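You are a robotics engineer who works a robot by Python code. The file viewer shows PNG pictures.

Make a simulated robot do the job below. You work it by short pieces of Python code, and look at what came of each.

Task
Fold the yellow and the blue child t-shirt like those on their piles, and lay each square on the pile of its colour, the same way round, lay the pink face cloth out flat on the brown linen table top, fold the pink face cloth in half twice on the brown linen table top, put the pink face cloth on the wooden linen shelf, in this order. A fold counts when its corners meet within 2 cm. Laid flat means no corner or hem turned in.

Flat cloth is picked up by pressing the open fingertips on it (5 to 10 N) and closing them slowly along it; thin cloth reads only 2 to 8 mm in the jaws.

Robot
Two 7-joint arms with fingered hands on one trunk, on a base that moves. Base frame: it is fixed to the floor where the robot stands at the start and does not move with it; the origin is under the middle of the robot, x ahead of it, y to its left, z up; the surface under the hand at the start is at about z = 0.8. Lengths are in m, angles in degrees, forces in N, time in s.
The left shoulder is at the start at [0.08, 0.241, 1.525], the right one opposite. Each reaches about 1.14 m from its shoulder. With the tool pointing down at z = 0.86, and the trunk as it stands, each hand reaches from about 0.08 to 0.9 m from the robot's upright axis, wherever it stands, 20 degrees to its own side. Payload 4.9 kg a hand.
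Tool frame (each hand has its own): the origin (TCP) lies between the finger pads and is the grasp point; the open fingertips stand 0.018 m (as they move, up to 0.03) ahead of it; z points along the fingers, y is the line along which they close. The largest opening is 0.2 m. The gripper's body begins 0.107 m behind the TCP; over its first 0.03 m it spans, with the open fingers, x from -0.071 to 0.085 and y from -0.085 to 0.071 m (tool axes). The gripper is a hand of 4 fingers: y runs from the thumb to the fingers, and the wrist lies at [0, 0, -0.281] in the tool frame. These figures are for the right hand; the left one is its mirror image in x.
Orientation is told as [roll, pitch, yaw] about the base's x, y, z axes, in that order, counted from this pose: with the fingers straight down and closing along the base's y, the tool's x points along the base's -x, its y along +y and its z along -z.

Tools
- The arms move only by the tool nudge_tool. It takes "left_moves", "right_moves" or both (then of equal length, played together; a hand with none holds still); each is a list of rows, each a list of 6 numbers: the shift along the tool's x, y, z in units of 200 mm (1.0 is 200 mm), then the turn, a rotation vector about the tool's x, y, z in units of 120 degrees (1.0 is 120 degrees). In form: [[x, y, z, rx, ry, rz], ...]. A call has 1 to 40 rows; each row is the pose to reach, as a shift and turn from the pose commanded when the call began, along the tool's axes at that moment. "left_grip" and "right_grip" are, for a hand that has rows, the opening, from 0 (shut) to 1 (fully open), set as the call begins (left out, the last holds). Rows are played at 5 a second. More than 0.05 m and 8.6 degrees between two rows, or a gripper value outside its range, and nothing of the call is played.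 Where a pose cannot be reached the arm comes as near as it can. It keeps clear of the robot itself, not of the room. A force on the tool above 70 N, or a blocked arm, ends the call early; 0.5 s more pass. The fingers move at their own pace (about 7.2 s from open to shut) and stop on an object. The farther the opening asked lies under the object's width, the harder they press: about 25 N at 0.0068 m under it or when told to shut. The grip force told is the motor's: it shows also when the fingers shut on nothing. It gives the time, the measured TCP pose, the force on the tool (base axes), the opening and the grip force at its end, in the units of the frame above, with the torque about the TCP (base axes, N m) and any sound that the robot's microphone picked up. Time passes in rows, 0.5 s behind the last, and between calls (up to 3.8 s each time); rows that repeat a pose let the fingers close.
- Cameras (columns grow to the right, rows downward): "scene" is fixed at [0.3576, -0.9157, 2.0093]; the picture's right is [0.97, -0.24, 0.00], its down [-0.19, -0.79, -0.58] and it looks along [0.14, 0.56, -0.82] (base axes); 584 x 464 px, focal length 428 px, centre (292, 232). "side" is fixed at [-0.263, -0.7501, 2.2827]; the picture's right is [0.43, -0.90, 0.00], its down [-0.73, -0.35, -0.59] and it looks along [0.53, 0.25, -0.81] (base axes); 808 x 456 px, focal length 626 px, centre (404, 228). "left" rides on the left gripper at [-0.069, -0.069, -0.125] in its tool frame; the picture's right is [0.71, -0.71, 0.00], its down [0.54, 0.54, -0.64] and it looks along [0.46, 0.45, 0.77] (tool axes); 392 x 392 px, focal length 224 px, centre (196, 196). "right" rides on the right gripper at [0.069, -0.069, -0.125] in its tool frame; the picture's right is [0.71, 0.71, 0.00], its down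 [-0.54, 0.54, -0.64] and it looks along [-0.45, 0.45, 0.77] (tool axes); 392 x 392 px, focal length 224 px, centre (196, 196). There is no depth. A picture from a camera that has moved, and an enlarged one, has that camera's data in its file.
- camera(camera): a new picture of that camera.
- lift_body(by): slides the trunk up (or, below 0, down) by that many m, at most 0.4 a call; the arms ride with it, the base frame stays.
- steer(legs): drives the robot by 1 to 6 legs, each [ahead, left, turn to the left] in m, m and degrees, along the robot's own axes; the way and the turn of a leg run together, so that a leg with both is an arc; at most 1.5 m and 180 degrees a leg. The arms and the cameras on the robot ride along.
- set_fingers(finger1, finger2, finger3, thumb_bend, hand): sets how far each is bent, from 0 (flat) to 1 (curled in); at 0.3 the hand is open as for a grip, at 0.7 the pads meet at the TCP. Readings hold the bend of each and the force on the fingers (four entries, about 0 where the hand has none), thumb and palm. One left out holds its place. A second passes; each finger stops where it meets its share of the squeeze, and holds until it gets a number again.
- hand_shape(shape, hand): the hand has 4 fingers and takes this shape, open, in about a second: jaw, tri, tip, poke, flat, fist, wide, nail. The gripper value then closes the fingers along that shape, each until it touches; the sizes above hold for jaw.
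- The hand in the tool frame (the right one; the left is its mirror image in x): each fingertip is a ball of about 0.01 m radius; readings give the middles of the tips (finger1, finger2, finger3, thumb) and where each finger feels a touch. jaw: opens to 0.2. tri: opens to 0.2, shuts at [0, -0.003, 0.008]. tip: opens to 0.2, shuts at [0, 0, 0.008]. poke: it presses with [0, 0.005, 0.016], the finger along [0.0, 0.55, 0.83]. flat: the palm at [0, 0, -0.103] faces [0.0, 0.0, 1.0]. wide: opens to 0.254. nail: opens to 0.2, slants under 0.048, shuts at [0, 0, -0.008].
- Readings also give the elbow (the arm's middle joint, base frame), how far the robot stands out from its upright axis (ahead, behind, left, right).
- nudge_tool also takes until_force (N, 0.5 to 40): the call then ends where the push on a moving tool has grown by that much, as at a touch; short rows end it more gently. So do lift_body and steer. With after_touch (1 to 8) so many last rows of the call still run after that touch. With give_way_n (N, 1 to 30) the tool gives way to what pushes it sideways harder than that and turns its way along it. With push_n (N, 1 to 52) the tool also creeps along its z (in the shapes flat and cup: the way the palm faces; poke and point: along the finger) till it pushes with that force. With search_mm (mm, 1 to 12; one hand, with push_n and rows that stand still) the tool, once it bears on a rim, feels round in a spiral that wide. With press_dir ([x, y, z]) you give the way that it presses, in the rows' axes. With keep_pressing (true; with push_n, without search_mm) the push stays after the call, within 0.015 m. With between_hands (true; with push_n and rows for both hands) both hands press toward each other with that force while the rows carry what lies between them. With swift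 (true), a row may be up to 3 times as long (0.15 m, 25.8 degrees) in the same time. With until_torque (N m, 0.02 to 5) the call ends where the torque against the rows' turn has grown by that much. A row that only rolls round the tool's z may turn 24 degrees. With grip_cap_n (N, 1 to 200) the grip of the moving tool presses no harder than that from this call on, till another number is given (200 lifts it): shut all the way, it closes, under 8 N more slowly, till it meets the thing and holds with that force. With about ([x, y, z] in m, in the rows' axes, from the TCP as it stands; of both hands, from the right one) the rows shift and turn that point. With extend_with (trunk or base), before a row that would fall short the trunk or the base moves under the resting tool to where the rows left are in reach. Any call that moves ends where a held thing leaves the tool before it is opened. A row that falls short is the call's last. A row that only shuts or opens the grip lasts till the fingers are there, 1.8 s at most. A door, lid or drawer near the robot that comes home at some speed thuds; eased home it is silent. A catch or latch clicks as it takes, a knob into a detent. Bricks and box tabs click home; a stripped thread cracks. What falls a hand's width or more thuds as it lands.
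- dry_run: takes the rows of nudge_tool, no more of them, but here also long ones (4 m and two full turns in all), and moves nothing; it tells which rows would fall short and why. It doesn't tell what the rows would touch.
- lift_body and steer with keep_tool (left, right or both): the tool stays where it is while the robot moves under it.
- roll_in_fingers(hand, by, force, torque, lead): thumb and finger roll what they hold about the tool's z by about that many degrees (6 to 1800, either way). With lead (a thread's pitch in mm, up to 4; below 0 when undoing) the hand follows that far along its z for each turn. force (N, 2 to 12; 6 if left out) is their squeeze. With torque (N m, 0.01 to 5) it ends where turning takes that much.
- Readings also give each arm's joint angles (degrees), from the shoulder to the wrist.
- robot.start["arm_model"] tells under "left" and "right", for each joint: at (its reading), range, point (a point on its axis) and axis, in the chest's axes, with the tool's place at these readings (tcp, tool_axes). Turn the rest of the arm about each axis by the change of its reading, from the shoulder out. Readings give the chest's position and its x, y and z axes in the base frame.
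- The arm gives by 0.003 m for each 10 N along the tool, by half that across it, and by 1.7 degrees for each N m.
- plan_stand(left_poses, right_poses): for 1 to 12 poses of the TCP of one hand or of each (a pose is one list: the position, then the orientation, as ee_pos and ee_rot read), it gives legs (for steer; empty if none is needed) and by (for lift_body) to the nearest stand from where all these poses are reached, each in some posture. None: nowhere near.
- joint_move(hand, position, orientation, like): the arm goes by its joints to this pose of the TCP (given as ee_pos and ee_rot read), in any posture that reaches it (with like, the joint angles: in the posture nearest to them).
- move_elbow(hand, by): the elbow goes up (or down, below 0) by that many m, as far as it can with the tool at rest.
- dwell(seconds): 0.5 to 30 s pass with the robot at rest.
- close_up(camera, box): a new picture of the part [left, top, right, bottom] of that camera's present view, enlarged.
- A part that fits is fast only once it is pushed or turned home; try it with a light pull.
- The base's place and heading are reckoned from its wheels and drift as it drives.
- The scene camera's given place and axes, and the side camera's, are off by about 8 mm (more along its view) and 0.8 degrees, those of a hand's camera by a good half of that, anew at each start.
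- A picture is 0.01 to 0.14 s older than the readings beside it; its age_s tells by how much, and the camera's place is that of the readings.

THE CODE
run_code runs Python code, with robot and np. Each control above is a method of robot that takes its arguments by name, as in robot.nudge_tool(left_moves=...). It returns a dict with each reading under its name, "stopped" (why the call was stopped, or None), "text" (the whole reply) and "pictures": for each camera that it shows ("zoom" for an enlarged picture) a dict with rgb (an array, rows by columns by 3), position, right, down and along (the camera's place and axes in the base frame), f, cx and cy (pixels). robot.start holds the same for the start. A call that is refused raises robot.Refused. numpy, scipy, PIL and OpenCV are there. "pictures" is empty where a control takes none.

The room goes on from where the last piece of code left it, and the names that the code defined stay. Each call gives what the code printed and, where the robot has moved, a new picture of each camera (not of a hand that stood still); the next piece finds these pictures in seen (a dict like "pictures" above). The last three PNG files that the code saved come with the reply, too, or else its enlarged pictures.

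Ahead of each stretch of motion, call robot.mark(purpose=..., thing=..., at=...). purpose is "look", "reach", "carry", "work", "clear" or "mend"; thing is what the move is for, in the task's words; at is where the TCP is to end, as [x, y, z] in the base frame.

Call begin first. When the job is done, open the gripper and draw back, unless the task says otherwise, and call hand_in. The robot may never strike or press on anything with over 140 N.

Request:
begin()

```text
The code runs in /workdir/runs/start0.
t: 0.0
left_ee_pos: [0.588, 0.0269, 1.4134]
left_ee_rot: [0.0, 0.0, 0.0]
left_wrist_force: [0.0, 0.0, 0.0]
left_moment: [0.0, 0.0, 0.0]
left_gripper_width: 0.1999
left_finger_force: 0.2
left_shape: jaw
left_bend: [0.3, 0.3, 0.3, 0.3]
left_finger forces: [0.0, 0.0, 0.0, 0.0, 0.0, 0.0]
left_fingertips: [[-0.1095, -0.0003, 0.0071], [0.0004, 0.1104, 0.0081], [0.109, -0.0008, 0.0086], [0.0, -0.1103, 0.0077]]
left_joint angles: [29.3, 99.9, -75.3, 108.4, -76.0, 100.5, -8.3]
left_elbow: [0.482, 0.42, 1.6119]
right_ee_pos: [0.5422, -0.4062, 1.4548]
right_ee_rot: [0.0, 0.0, 0.0]
right_wrist_force: [0.0, 0.0, 0.0]
right_moment: [0.0, 0.0, 0.0]
right_gripper_width: 0.1999
right_finger_force: 0.1
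right_shape: jaw
right_bend: [0.3, 0.3, 0.3, 0.3]
right_finger forces: [0.0, 0.0, 0.0, 0.1, 0.0, 0.0]
right_fingertips: [[0.1092, 0.0002, 0.008], [-0.0005, 0.1088, 0.0077], [-0.1092, 0.0002, 0.0084], [-0.0008, -0.1099, 0.0082]]
right_joint angles: [-37.7, 105.4, 71.4, 115.7, 68.0, 99.2, 7.7]
right_elbow: [0.442, -0.011, 1.656]
trunk travel left (down, up): [-0.542, 0.298]
robot x, y, heading: [-0.0007, -0.0019, 0.0]
stands out: [0.71, 0.3, 0.49, 0.53]
chest position: [0.0075, 0.0006, 1.5244]
chest axes: [[1.0, 0.0, -0.0049], [0.0, 1.0, -0.0004], [0.0049, 0.0004, 1.0]]
at 0 s; pictures: scene, right, left, side
```

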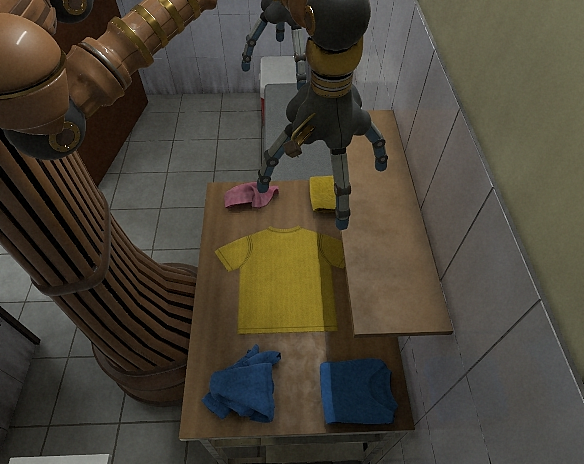

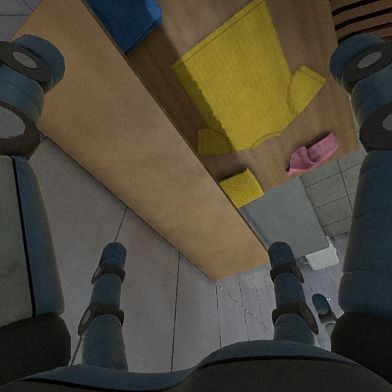

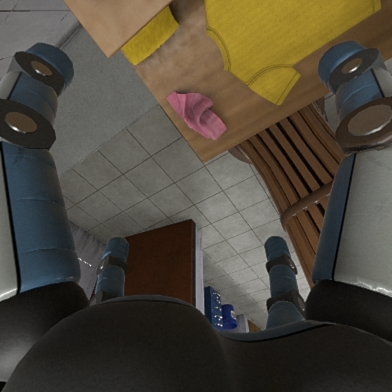

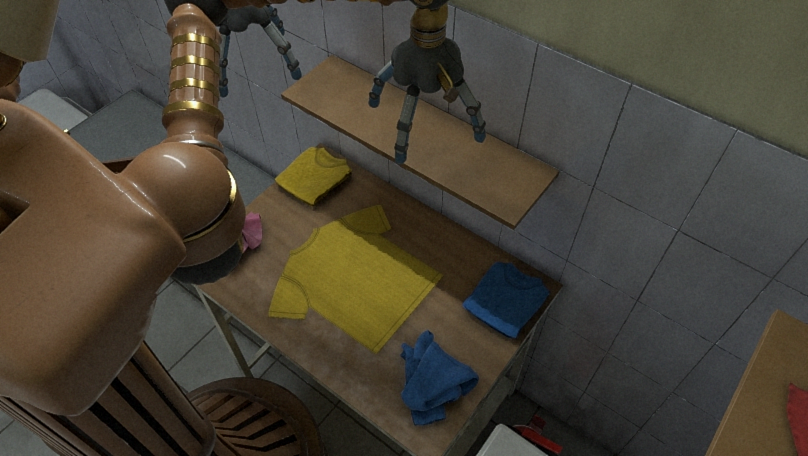

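```python
import pickle, os
from PIL import Image
print(robot.start.keys())
for k,v in robot.start['pictures'].items():
    print(k,{a:b for a,b in v.items() if a!='rgb'})
print(robot.start['arm_model'])
def save(p,name,s=1):
    im=Image.fromarray(np.asarray(p['rgb']).astype(np.uint8))
    if s!=1: im=im.resize((int(im.width*s),int(im.height*s)),Image.LANCZOS)
    im.save(name)
r=robot.close_up(camera='side',box=[450,240,570,350]); z1=r['pictures']['zoom']; print({a:b for a,b in z1.items() if a!='rgb'}, z1['rgb'].shape)
r=robot.close_up(camera='side',box=[260,130,370,220]); z2=r['pictures']['zoom']
r=robot.close_up(camera='scene',box=[300,340,420,440]); z3=r['pictures']['zoom']
```

```text
dict_keys(['stopped', 'text', 't', 'left_ee_pos', 'left_ee_rot', 'left_wrist_force', 'left_moment', 'left_gripper_width', 'left_finger_force', 'left_shape', 'left_bend', 'left_finger forces', 'left_fingertips', 'left_joint angles', 'left_elbow', 'right_ee_pos', 'right_ee_rot', 'right_wrist_force', 'right_moment', 'right_gripper_width', 'right_finger_force', 'right_shape', 'right_bend', 'right_finger forces', 'right_fingertips', 'right_joint angles', 'right_elbow', 'trunk travel left (down, up)', 'robot x, y, heading', 'stands out', 'chest position', 'chest axes', 'pictures', 'arm_model'])
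scene {'position': array([ 0.3576, -0.9157,  2.0093]), 'right': array([ 0.9714, -0.2373,  0.    ]), 'down': array([-0.1935, -0.792 , -0.5791]), 'along': array([ 0.1374,  0.5625, -0.8153]), 'f': 428.0, 'cx': 292.0, 'cy': 232.0, 'age_s': 0.113}
right {'position': array([ 0.4728, -0.4755,  1.5805]), 'right': array([-7.074e-01,  7.068e-01,  3.000e-04]), 'down': array([0.5415, 0.5417, 0.6429]), 'along': array([ 0.4541,  0.4549, -0.7661]), 'f': 223.5, 'cx': 196.0, 'cy': 196.0, 'age_s': 0.108}
left {'position': array([ 0.6569, -0.043 ,  1.5384]), 'right': array([-7.063e-01, -7.079e-01,  7.000e-04]), 'down': array([-0.5418,  0.5411,  0.6432]), 'along': array([-0.4557,  0.4539, -0.7658]), 'f': 223.5, 'cx': 196.0, 'cy': 196.0, 'age_s': 0.112}
side {'position': array([-0.263 , -0.7501,  2.2827]), 'right': array([ 0.4333, -0.9013,  0.    ]), 'down': array([-0.7289, -0.3504, -0.5881]), 'along': array([ 0.53  ,  0.2548, -0.8088]), 'f': 626.4, 'cx': 404.0, 'cy': 228.0, 'age_s': 0.104}
{'left': {'at': [29.26, 99.92, -75.34, 108.44, -75.98, 100.47, -8.27], 'range': [[-107.0, 107.0], [-66.0, 124.0], [-147.0, 147.0], [2.0, 147.0], [-164.0, 164.0], [-115.0, 115.0], [-172.0, 172.0]], 'point': [[0.0719, 0.2403, 0.1109], [0.0725, 0.2404, 0.0006], [0.1877, 0.305, 0.0243], [0.4744, 0.4199, 0.09], [0.5322, 0.2989, 0.1243], [0.5715, 0.0257, 0.1755], [0.5721, 0.0257, 0.1055]], 'axis': [[-0.0049, -0.0004, 1.0], [0.4888, -0.8724, 0.0021], [-0.8585, -0.4814, -0.1767], [0.2738, -0.139, -0.9517], [-0.1398, 0.9732, -0.1824], [0.9896, 0.1438, 0.009], [-0.009, -0.0007, 1.0]], 'slides': [False, False, False, False, False, False, False], 'tcp': [0.574, 0.0259, -0.1052], 'tool_axes': [[-1.0, 0.0, -0.009], [0.0, 1.0, 0.0007], [0.009, 0.0007, -1.0]]}, 'right': {'at': [-37.69, 105.45, 71.45, 115.75, 68.04, 99.24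, 7.67], 'range': [[-107.0, 107.0], [-66.0, 124.0], [-147.0, 147.0], [2.0, 147.0], [-164.0, 164.0], [-115.0, 115.0], [-172.0, 172.0]], 'point': [[0.0719, -0.2415, 0.1107], [0.0725, -0.2415, 0.0004], [0.1746, -0.1624, 0.0367], [0.4341, -0.0112, 0.1341], [0.4888, -0.1329, 0.171], [0.5252, -0.4076, 0.2161], [0.5258, -0.4075, 0.1461]], 'axis': [[0.0049, 0.0004, -1.0], [0.6114, -0.7913, 0.0027], [0.7614, 0.5892, 0.2704], [0.3989, -0.097, -0.9119], [0.1295, -0.9785, 0.1608], [0.9911, 0.1327, 0.0093], [0.0092, 0.001, -1.0]], 'slides': [False, False, False, False, False, False, False], 'tcp': [0.5278, -0.4073, -0.0646], 'tool_axes': [[-1.0, 0.0007, -0.0092], [0.0007, 1.0, 0.001], [0.0092, 0.001, -1.0]]}}
{'position': array([-0.263 , -0.7501,  2.2827]), 'right': array([ 0.4333, -0.9013,  0.    ]), 'down': array([-0.7289, -0.3504, -0.5881]), 'along': array([ 0.53  ,  0.2548, -0.8088]), 'f': 2596.8, 'cx': -35.4, 'cy': -49.7, 'age_s': 0.104} (456, 808, 3)
at 0 s; pictures: 002_zoom.png, 003_zoom.png, 004_zoom.png
```

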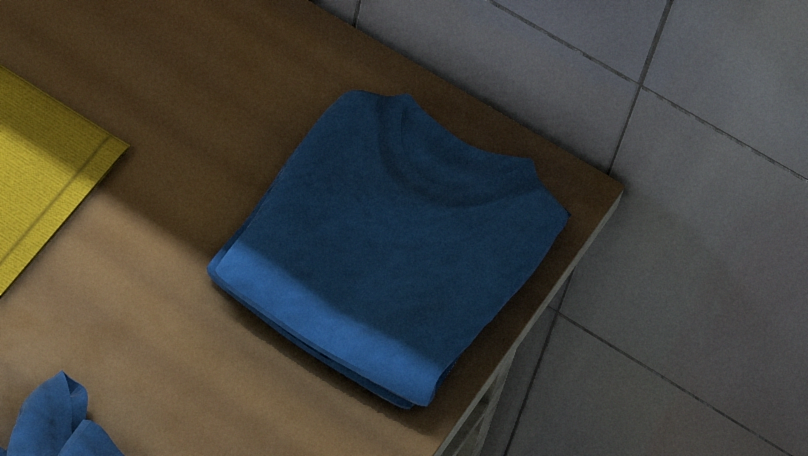

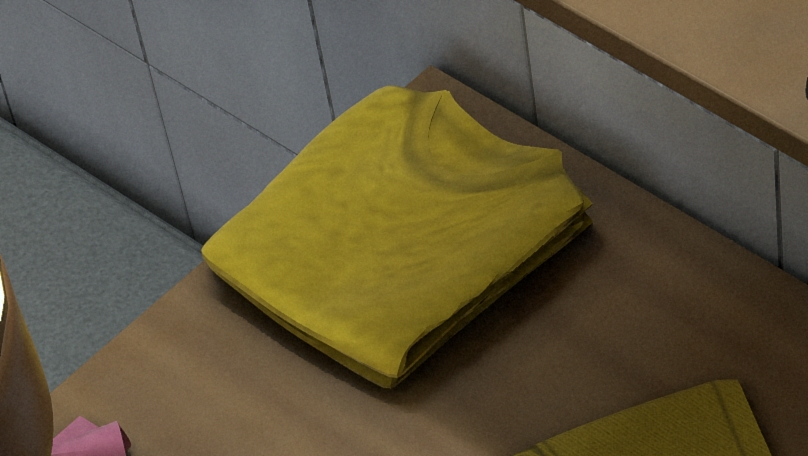

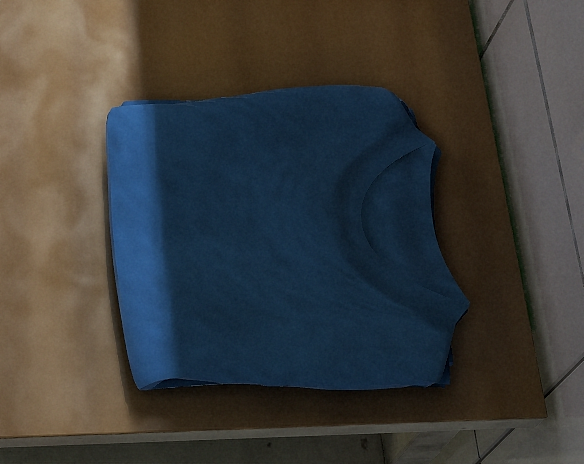

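```python
r=robot.close_up(camera='scene',box=[205,210,365,345]); z4=r['pictures']['zoom']
r=robot.close_up(camera='side',box=[255,190,455,360]); z5=r['pictures']['zoom']
r=robot.close_up(camera='scene',box=[185,335,305,435]); z6=r['pictures']['zoom']
```

```text
at 0 s; pictures: 005_zoom.png, 006_zoom.png, 007_zoom.png
```

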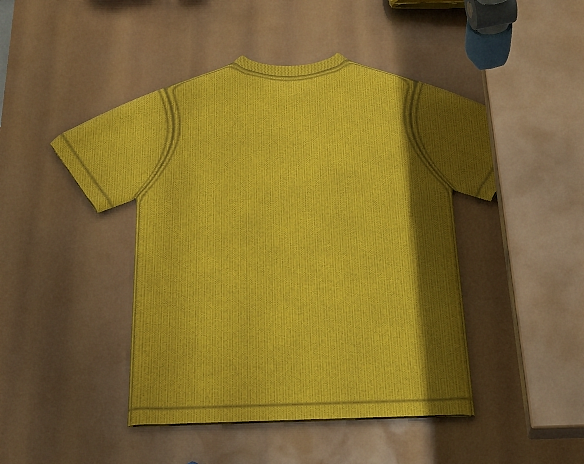

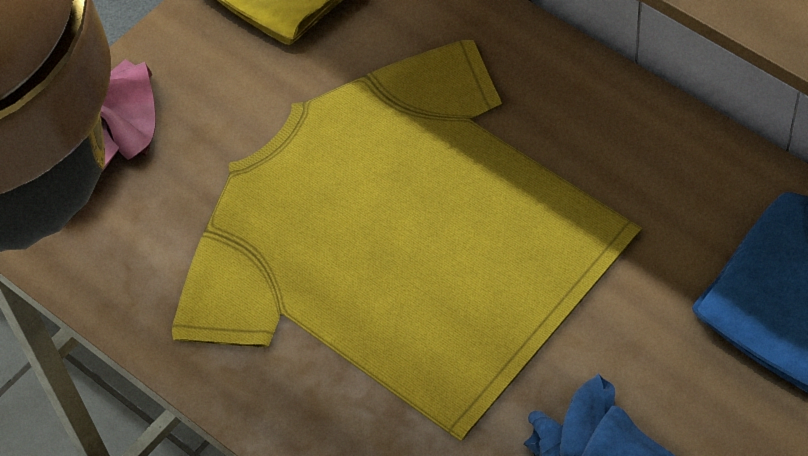

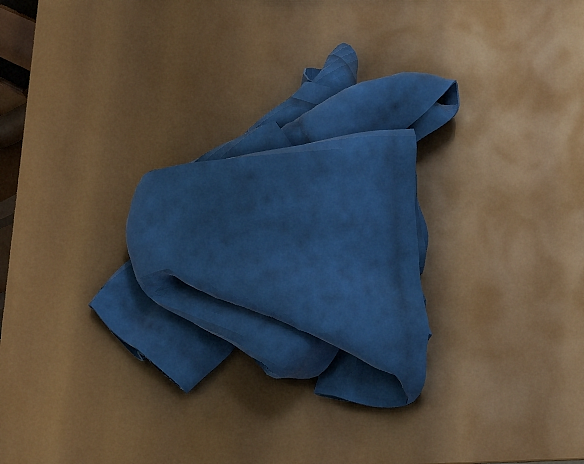

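```python
r=robot.close_up(camera='side',box=[380,320,500,435]); z7=r['pictures']['zoom']
r=robot.close_up(camera='scene',box=[205,160,345,230]); z8=r['pictures']['zoom']
r=robot.close_up(camera='left',box=[150,70,250,170]); z9=r['pictures']['zoom']
```

```text
at 0 s; pictures: 008_zoom.png, 009_zoom.png, 010_zoom.png
```

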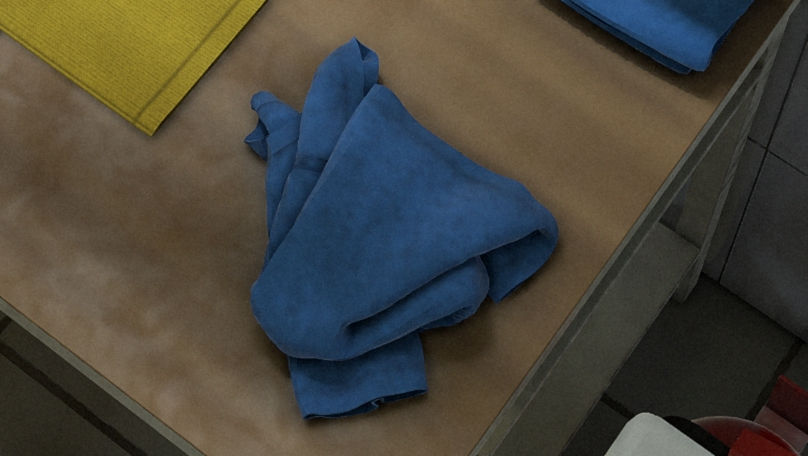

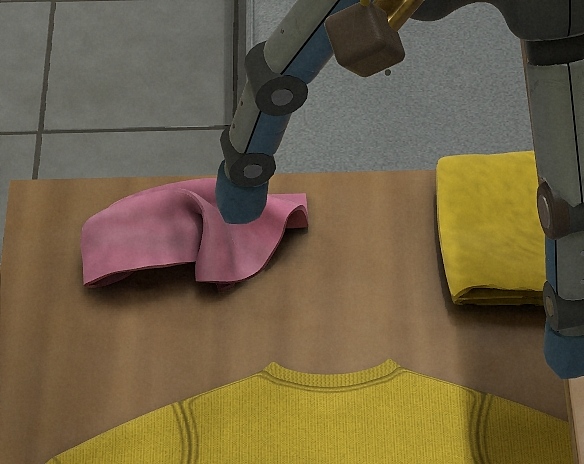

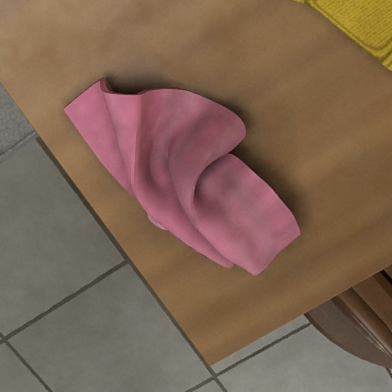

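```python
import cv2
def ray(p,u,v):
    d=np.array(p['along'])+np.array(p['right'])*(u-p['cx'])/p['f']+np.array(p['down'])*(v-p['cy'])/p['f']
    return np.array(p['position']),d/np.linalg.norm(d)
def bp(p,u,v,z=0.8):
    o,d=ray(p,u,v); return o+d*(z-o[2])/d[2]
def proj(p,X):
    X=np.asarray(X,float); d=X-np.array(p['position'])
    z=d@np.array(p['along'])
    return np.stack([p['cx']+p['f']*(d@np.array(p['right']))/z,p['cy']+p['f']*(d@np.array(p['down']))/z],-1)
def tri(*obs):
    A=np.zeros((3,3));b=np.zeros(3);rs=[]
    for p,u,v in obs:
        o,d=ray(p,u,v);M=np.eye(3)-np.outer(d,d);A+=M;b+=M@o;rs.append((o,M))
    X=np.linalg.solve(A,b)
    return X.round(4),[round(float(np.linalg.norm(M@(X-o))),4) for o,M in rs]
S=robot.start['pictures']
pts={'hem near':((129,425),(462,439)),'hem far':((474,415),(641,229)),'armpit near':((137,199),(281,314)),'armpit far':((453,190),(471,119)),
'sl near top':((51,142),(173,339)),'sl near bot':((99,212),(269,346)),'neck near':((240,56),(229,164)),'neck far':((338,53),(293,103)),'sh near':((167,89),(206,232)),'sh far':((416,83),(368,74))}
for k,(a,b) in pts.items():
    print(k,tri((z4,*a),(z5,*b)),bp(z4,*a).round(3),bp(z5,*b).round(3))
print('table corner far right',tri((z3,546,417),(z1,624,186)))
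print('shelf',tri((S['scene'],352,334),(S['side'],515,226)),tri((S['scene'],453,333),(S['side'],559,171)),tri((S['scene'],396,110),(S['side'],332,55)))
for c in ['scene','side','left','right']: save(S[c],f'{c}0.png',2.5)
```

```text
hem near (array([ 0.3186, -0.3965,  0.7986]), [0.0051, 0.0051]) [ 0.317 -0.402  0.8  ] [ 0.321 -0.392  0.8  ]
hem far (array([ 0.6138, -0.4541,  0.7871]), [0.0053, 0.0053]) [ 0.609 -0.464  0.8  ] [ 0.609 -0.452  0.8  ]
armpit near (array([ 0.3639, -0.1681,  0.7886]), [0.0054, 0.0054]) [ 0.362 -0.181  0.8  ] [ 0.362 -0.167  0.8  ]
armpit far (array([ 0.6628, -0.2298,  0.7861]), [0.0049, 0.0049]) [ 0.657 -0.243  0.8  ] [ 0.658 -0.23   0.8  ]
sl near top (array([ 0.2922, -0.0863,  0.7915]), [0.0047, 0.0047]) [ 0.291 -0.097  0.8  ] [ 0.292 -0.085  0.8  ]
sl near bot (array([ 0.326 , -0.1773,  0.7935]), [0.0049, 0.0049]) [ 0.324 -0.186  0.8  ] [ 0.326 -0.175  0.8  ]
neck near (array([ 0.4959, -0.0249,  0.7888]), [0.0055, 0.0055]) [ 0.492 -0.039  0.8  ] [ 0.494 -0.025  0.8  ]
neck far (array([ 0.5947, -0.0457,  0.7894]), [0.0055, 0.0055]) [ 0.59  -0.059  0.8  ] [ 0.593 -0.045  0.8  ]
sh near (array([ 0.4152, -0.0459,  0.7848]), [0.0048, 0.0048]) [ 0.412 -0.062  0.8  ] [ 0.411 -0.048  0.8  ]
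sh far (array([ 0.6618, -0.1032,  0.7939]), [0.0063, 0.0063]) [ 0.657 -0.114  0.8  ] [ 0.663 -0.1    0.8  ]
table corner far right (array([ 0.7272, -0.7658,  0.791 ]), [0.0059, 0.0059])
shelf (array([ 0.5521, -0.6237,  1.2001]), [0.003, 0.003]) (array([ 0.758 , -0.6618,  1.182 ]), [0.0053, 0.0053]) (array([0.9174, 0.0381, 1.1617]), [0.0012, 0.0012])
at 0 s; pictures: scene0.png, left0.png, right0.png
```

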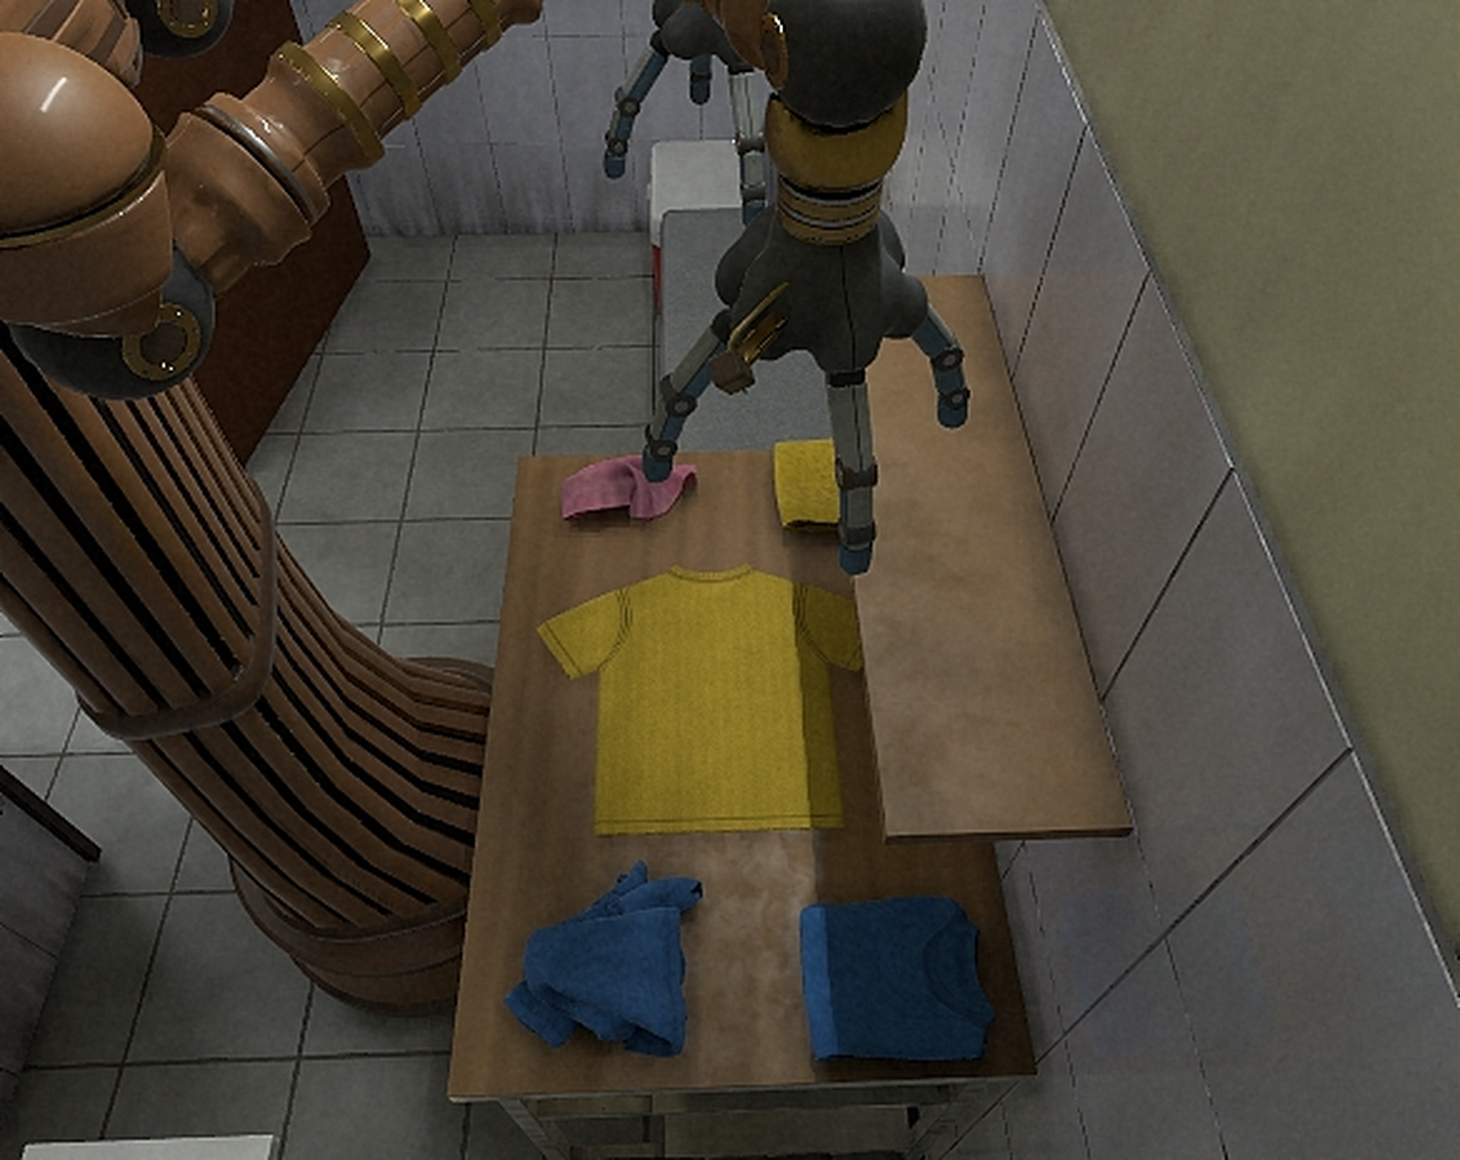

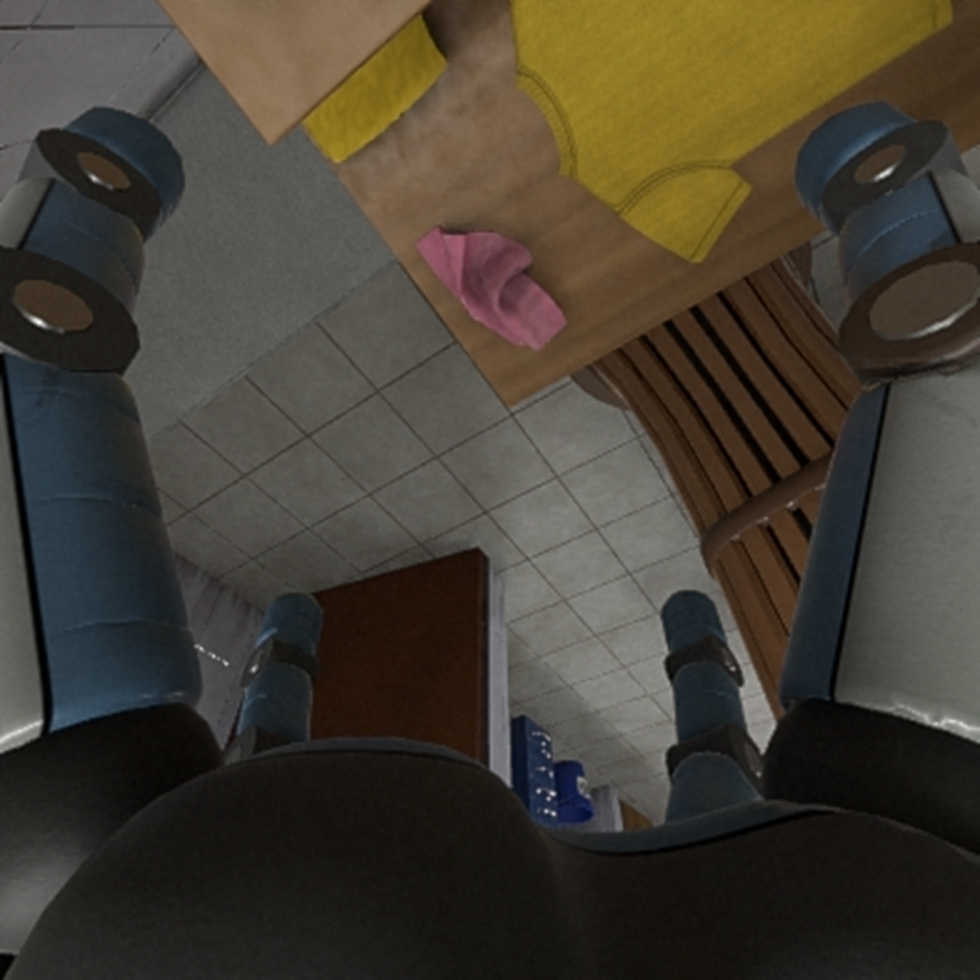

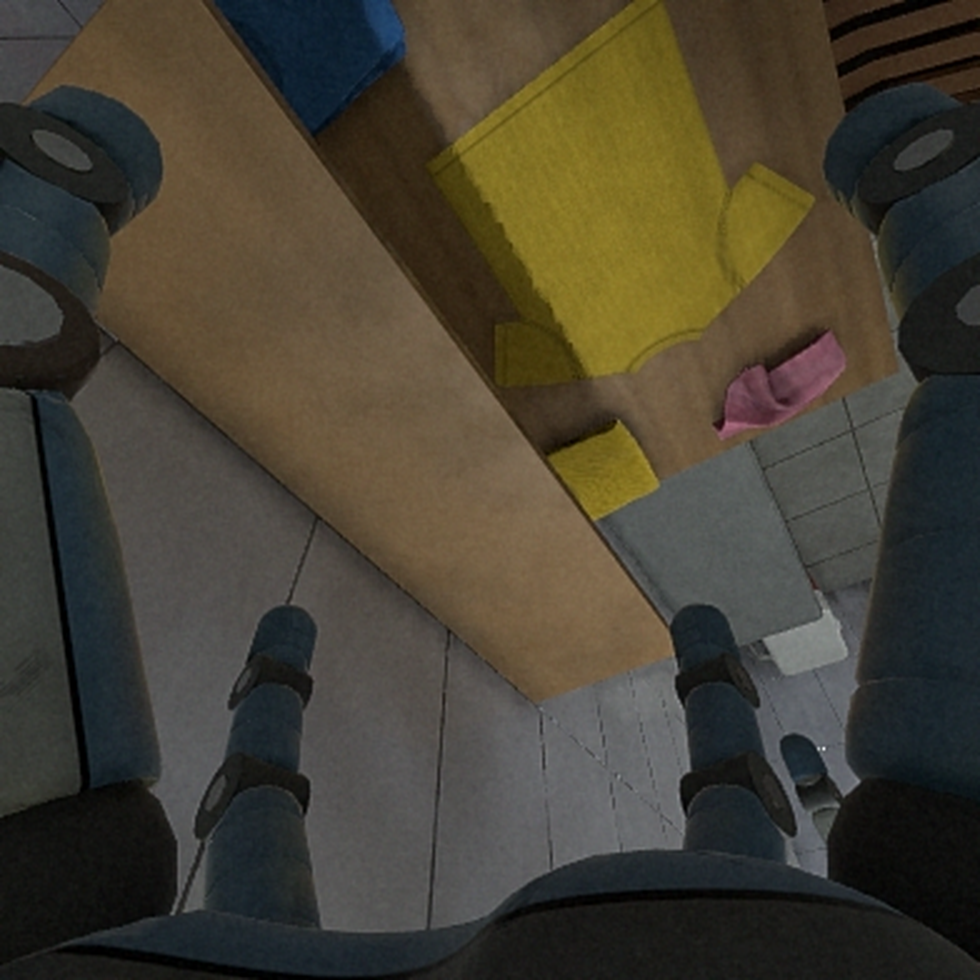

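```python
r=robot.close_up(camera='right',box=[160,0,340,180]); zr=r['pictures']['zoom']; save(zr,'zr.png',2)
r=robot.close_up(camera='left',box=[150,0,330,180]); zl=r['pictures']['zoom']; save(zl,'zl.png',2)
r=robot.close_up(camera='side',box=[260,30,600,250]); zs=r['pictures']['zoom']; save(zs,'zs.png',1.5)
print(zr['f'],zr['cx'],zr['cy'],zl['f'],zl['cx'],zl['cy'])
```

```text
486.8 78.4 426.8 486.8 100.2 426.8
at 0 s; pictures: zr.png, zl.png, zs.png
```

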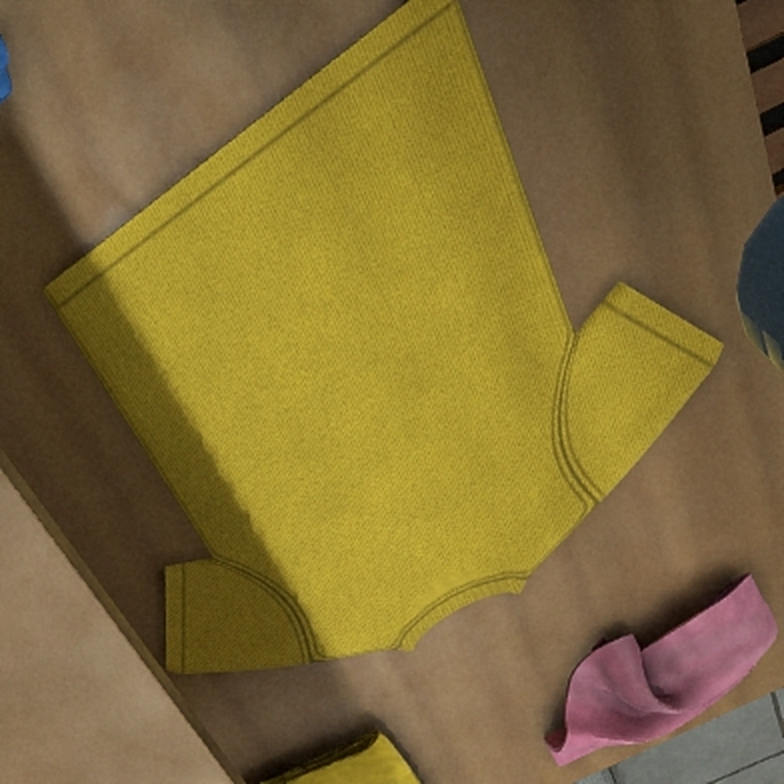

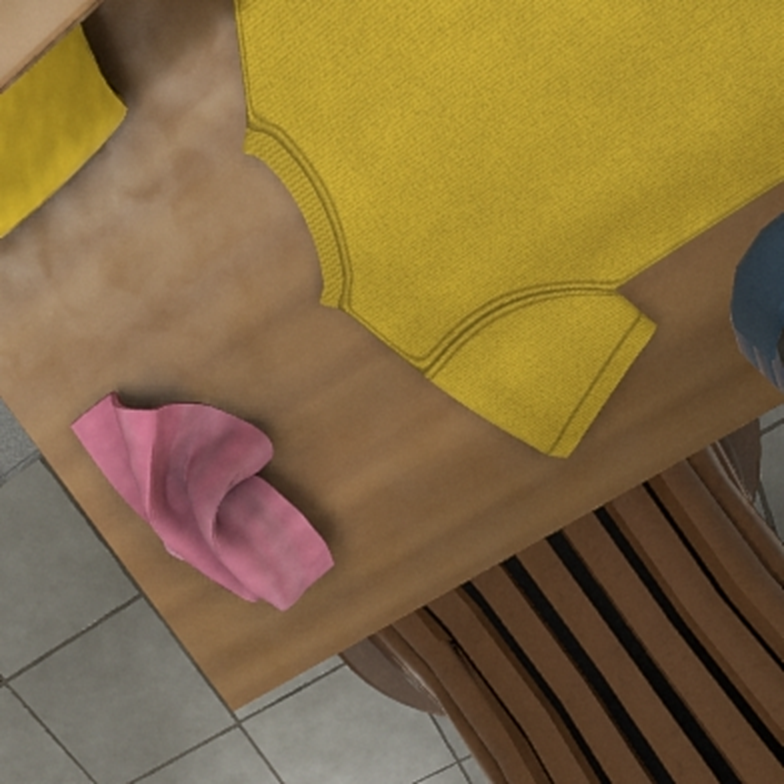

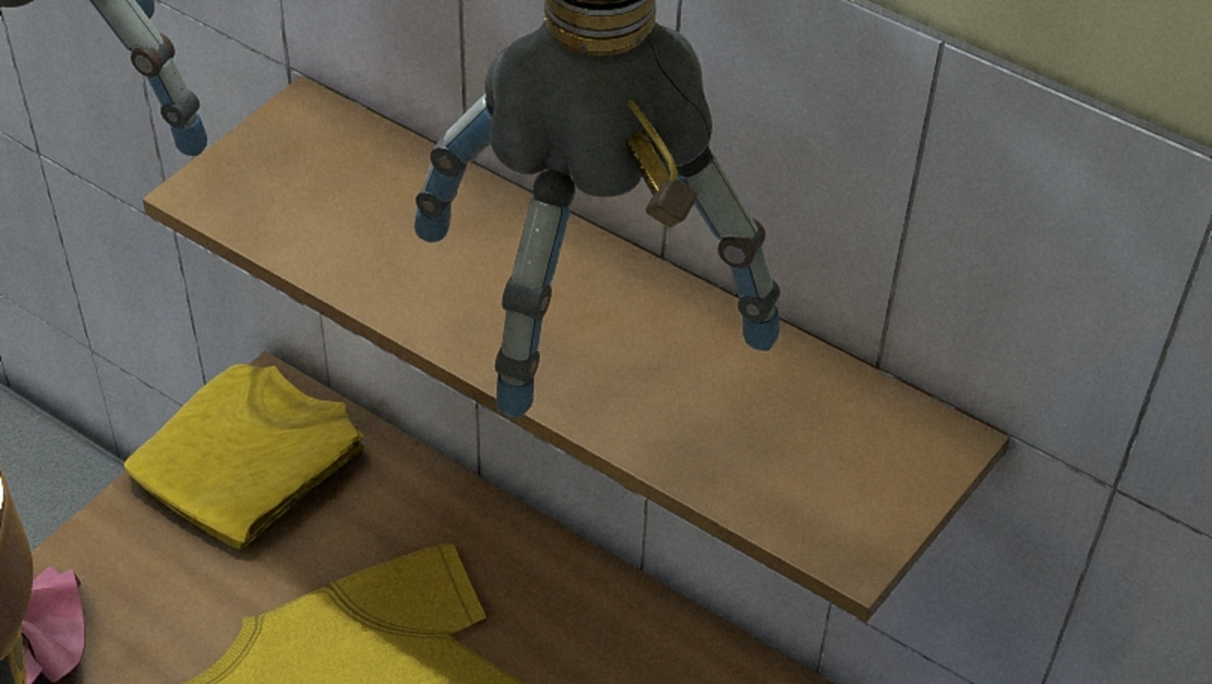

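```python
from scipy.spatial.transform import Rotation as Rot
R0=np.diag([-1.,1,-1])
def Rof(rpy): return Rot.from_euler('xyz',rpy,degrees=True).as_matrix()@R0
def rpyof(R): return Rot.from_matrix(R@R0.T).as_euler('xyz',degrees=True)
def tips(st,h):
    return np.array(st[h+'_ee_pos'])+np.array(st[h+'_fingertips'])@Rof(st[h+'_ee_rot']).T
TL,TR=tips(robot.start,'left'),tips(robot.start,'right')
print(TL,TR)
def overlay(p,P,name,s=2,rad=0.01):
    im=cv2.resize(np.asarray(p['rgb']).astype(np.uint8),None,fx=s,fy=s,interpolation=cv2.INTER_CUBIC)
    for X in P:
        u,v=proj(p,X); d=(np.array(X)-p['position'])@p['along']
        if d>0 and abs(u)<5000 and abs(v)<5000: cv2.circle(im,(int(u*s),int(v*s)),max(2,int(rad*p['f']/d*s)),(255,0,0),1)
        print(name,np.round(X,3),round(u*s,1),round(v*s,1))
    Image.fromarray(im).save(name)
za=robot.close_up(camera='scene',box=[230,50,410,240])['pictures']['zoom']
zb=robot.close_up(camera='side',box=[205,55,505,175])['pictures']['zoom']
overlay(za,list(TL)+list(TR),'a.png'); overlay(zb,list(TL)+list(TR),'b.png')
```

```text
[[ 0.6975  0.0266  1.4063]
 [ 0.5876  0.1373  1.4053]
 [ 0.479   0.0261  1.4048]
 [ 0.588  -0.0834  1.4057]] [[ 0.433  -0.406   1.4468]
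 [ 0.5427 -0.2974  1.4471]
 [ 0.6514 -0.406   1.4464]
 [ 0.543  -0.5161  1.4466]]
a.png [0.698 0.027 1.406] 655.7 -16.7
a.png [0.588 0.137 1.405] 397.7 -101.0
a.png [0.479 0.026 1.405] 234.9 45.6
a.png [ 0.588 -0.083  1.406] 502.6 142.5
a.png [ 0.433 -0.406  1.447] 315.2 633.0
a.png [ 0.543 -0.297  1.447] 530.4 386.4
a.png [ 0.651 -0.406  1.446] 884.5 531.1
a.png [ 0.543 -0.516  1.447] 698.6 810.9
b.png [0.698 0.027 1.406] 395.5 -24.3
b.png [0.588 0.137 1.405] 22.5 54.8
b.png [0.479 0.026 1.405] 91.4 295.5
b.png [ 0.588 -0.083  1.406] 483.1 206.8
b.png [ 0.433 -0.406  1.447] 1046.5 658.5
b.png [ 0.543 -0.297  1.447] 908.8 359.7
b.png [ 0.651 -0.406  1.446] 1304.6 266.7
b.png [ 0.543 -0.516  1.447] 1473.4 548.8
at 0 s; pictures: a.png, b.png
```

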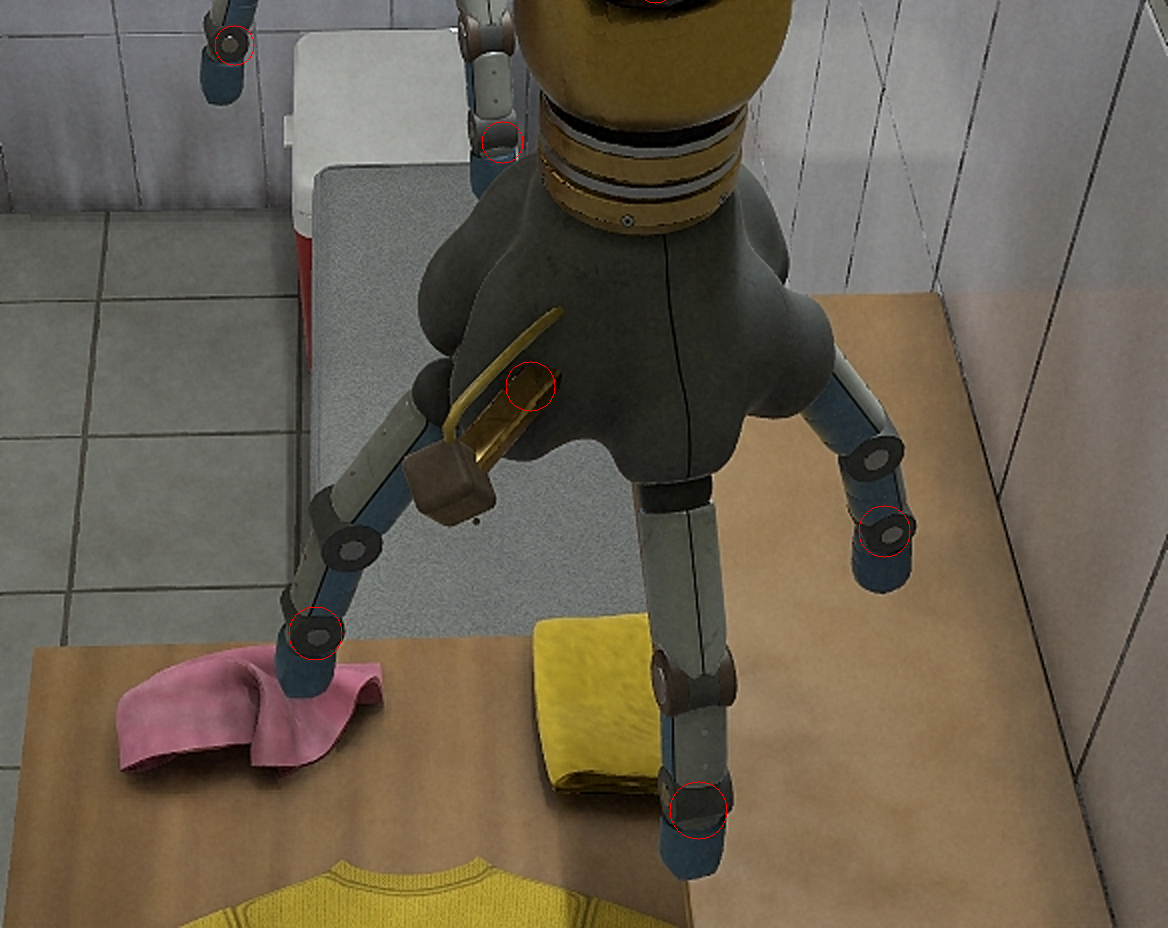

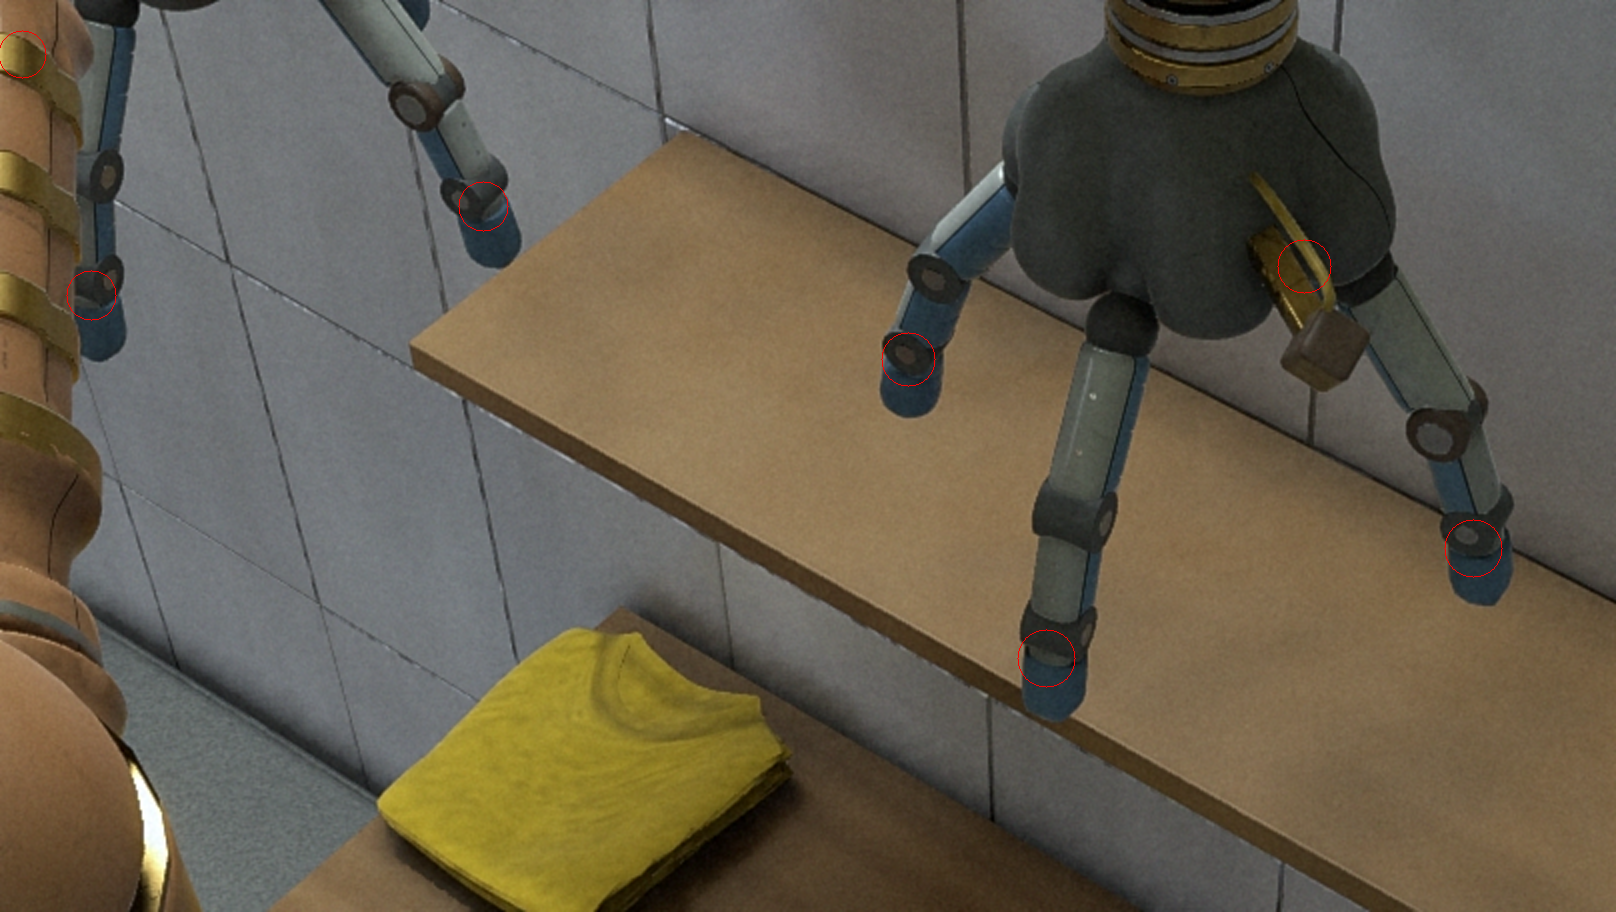

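```python
overlay(S['right'],list(TL)+list(TR),'a.png',s=2.5); overlay(S['left'],list(TL),'b.png',s=2.5)
```

```text
a.png [0.698 0.027 1.406] 725.9 829.3
a.png [0.588 0.137 1.405] 912.7 828.1
a.png [0.479 0.026 1.405] 1025.1 737.8
a.png [ 0.588 -0.083  1.406] 789.7 738.9
a.png [ 0.433 -0.406  1.447] 862.1 153.4
a.png [ 0.543 -0.297  1.447] 688.6 616.2
a.png [ 0.651 -0.406  1.446] 289.6 614.9
a.png [ 0.543 -0.516  1.447] 112.3 152.5
b.png [0.698 0.027 1.406] 108.4 151.1
b.png [0.588 0.137 1.405] 285.6 618.4
b.png [0.479 0.026 1.405] 689.4 614.5
b.png [ 0.588 -0.083  1.406] 866.0 149.5
at 0 s; pictures: a.png, b.png
```

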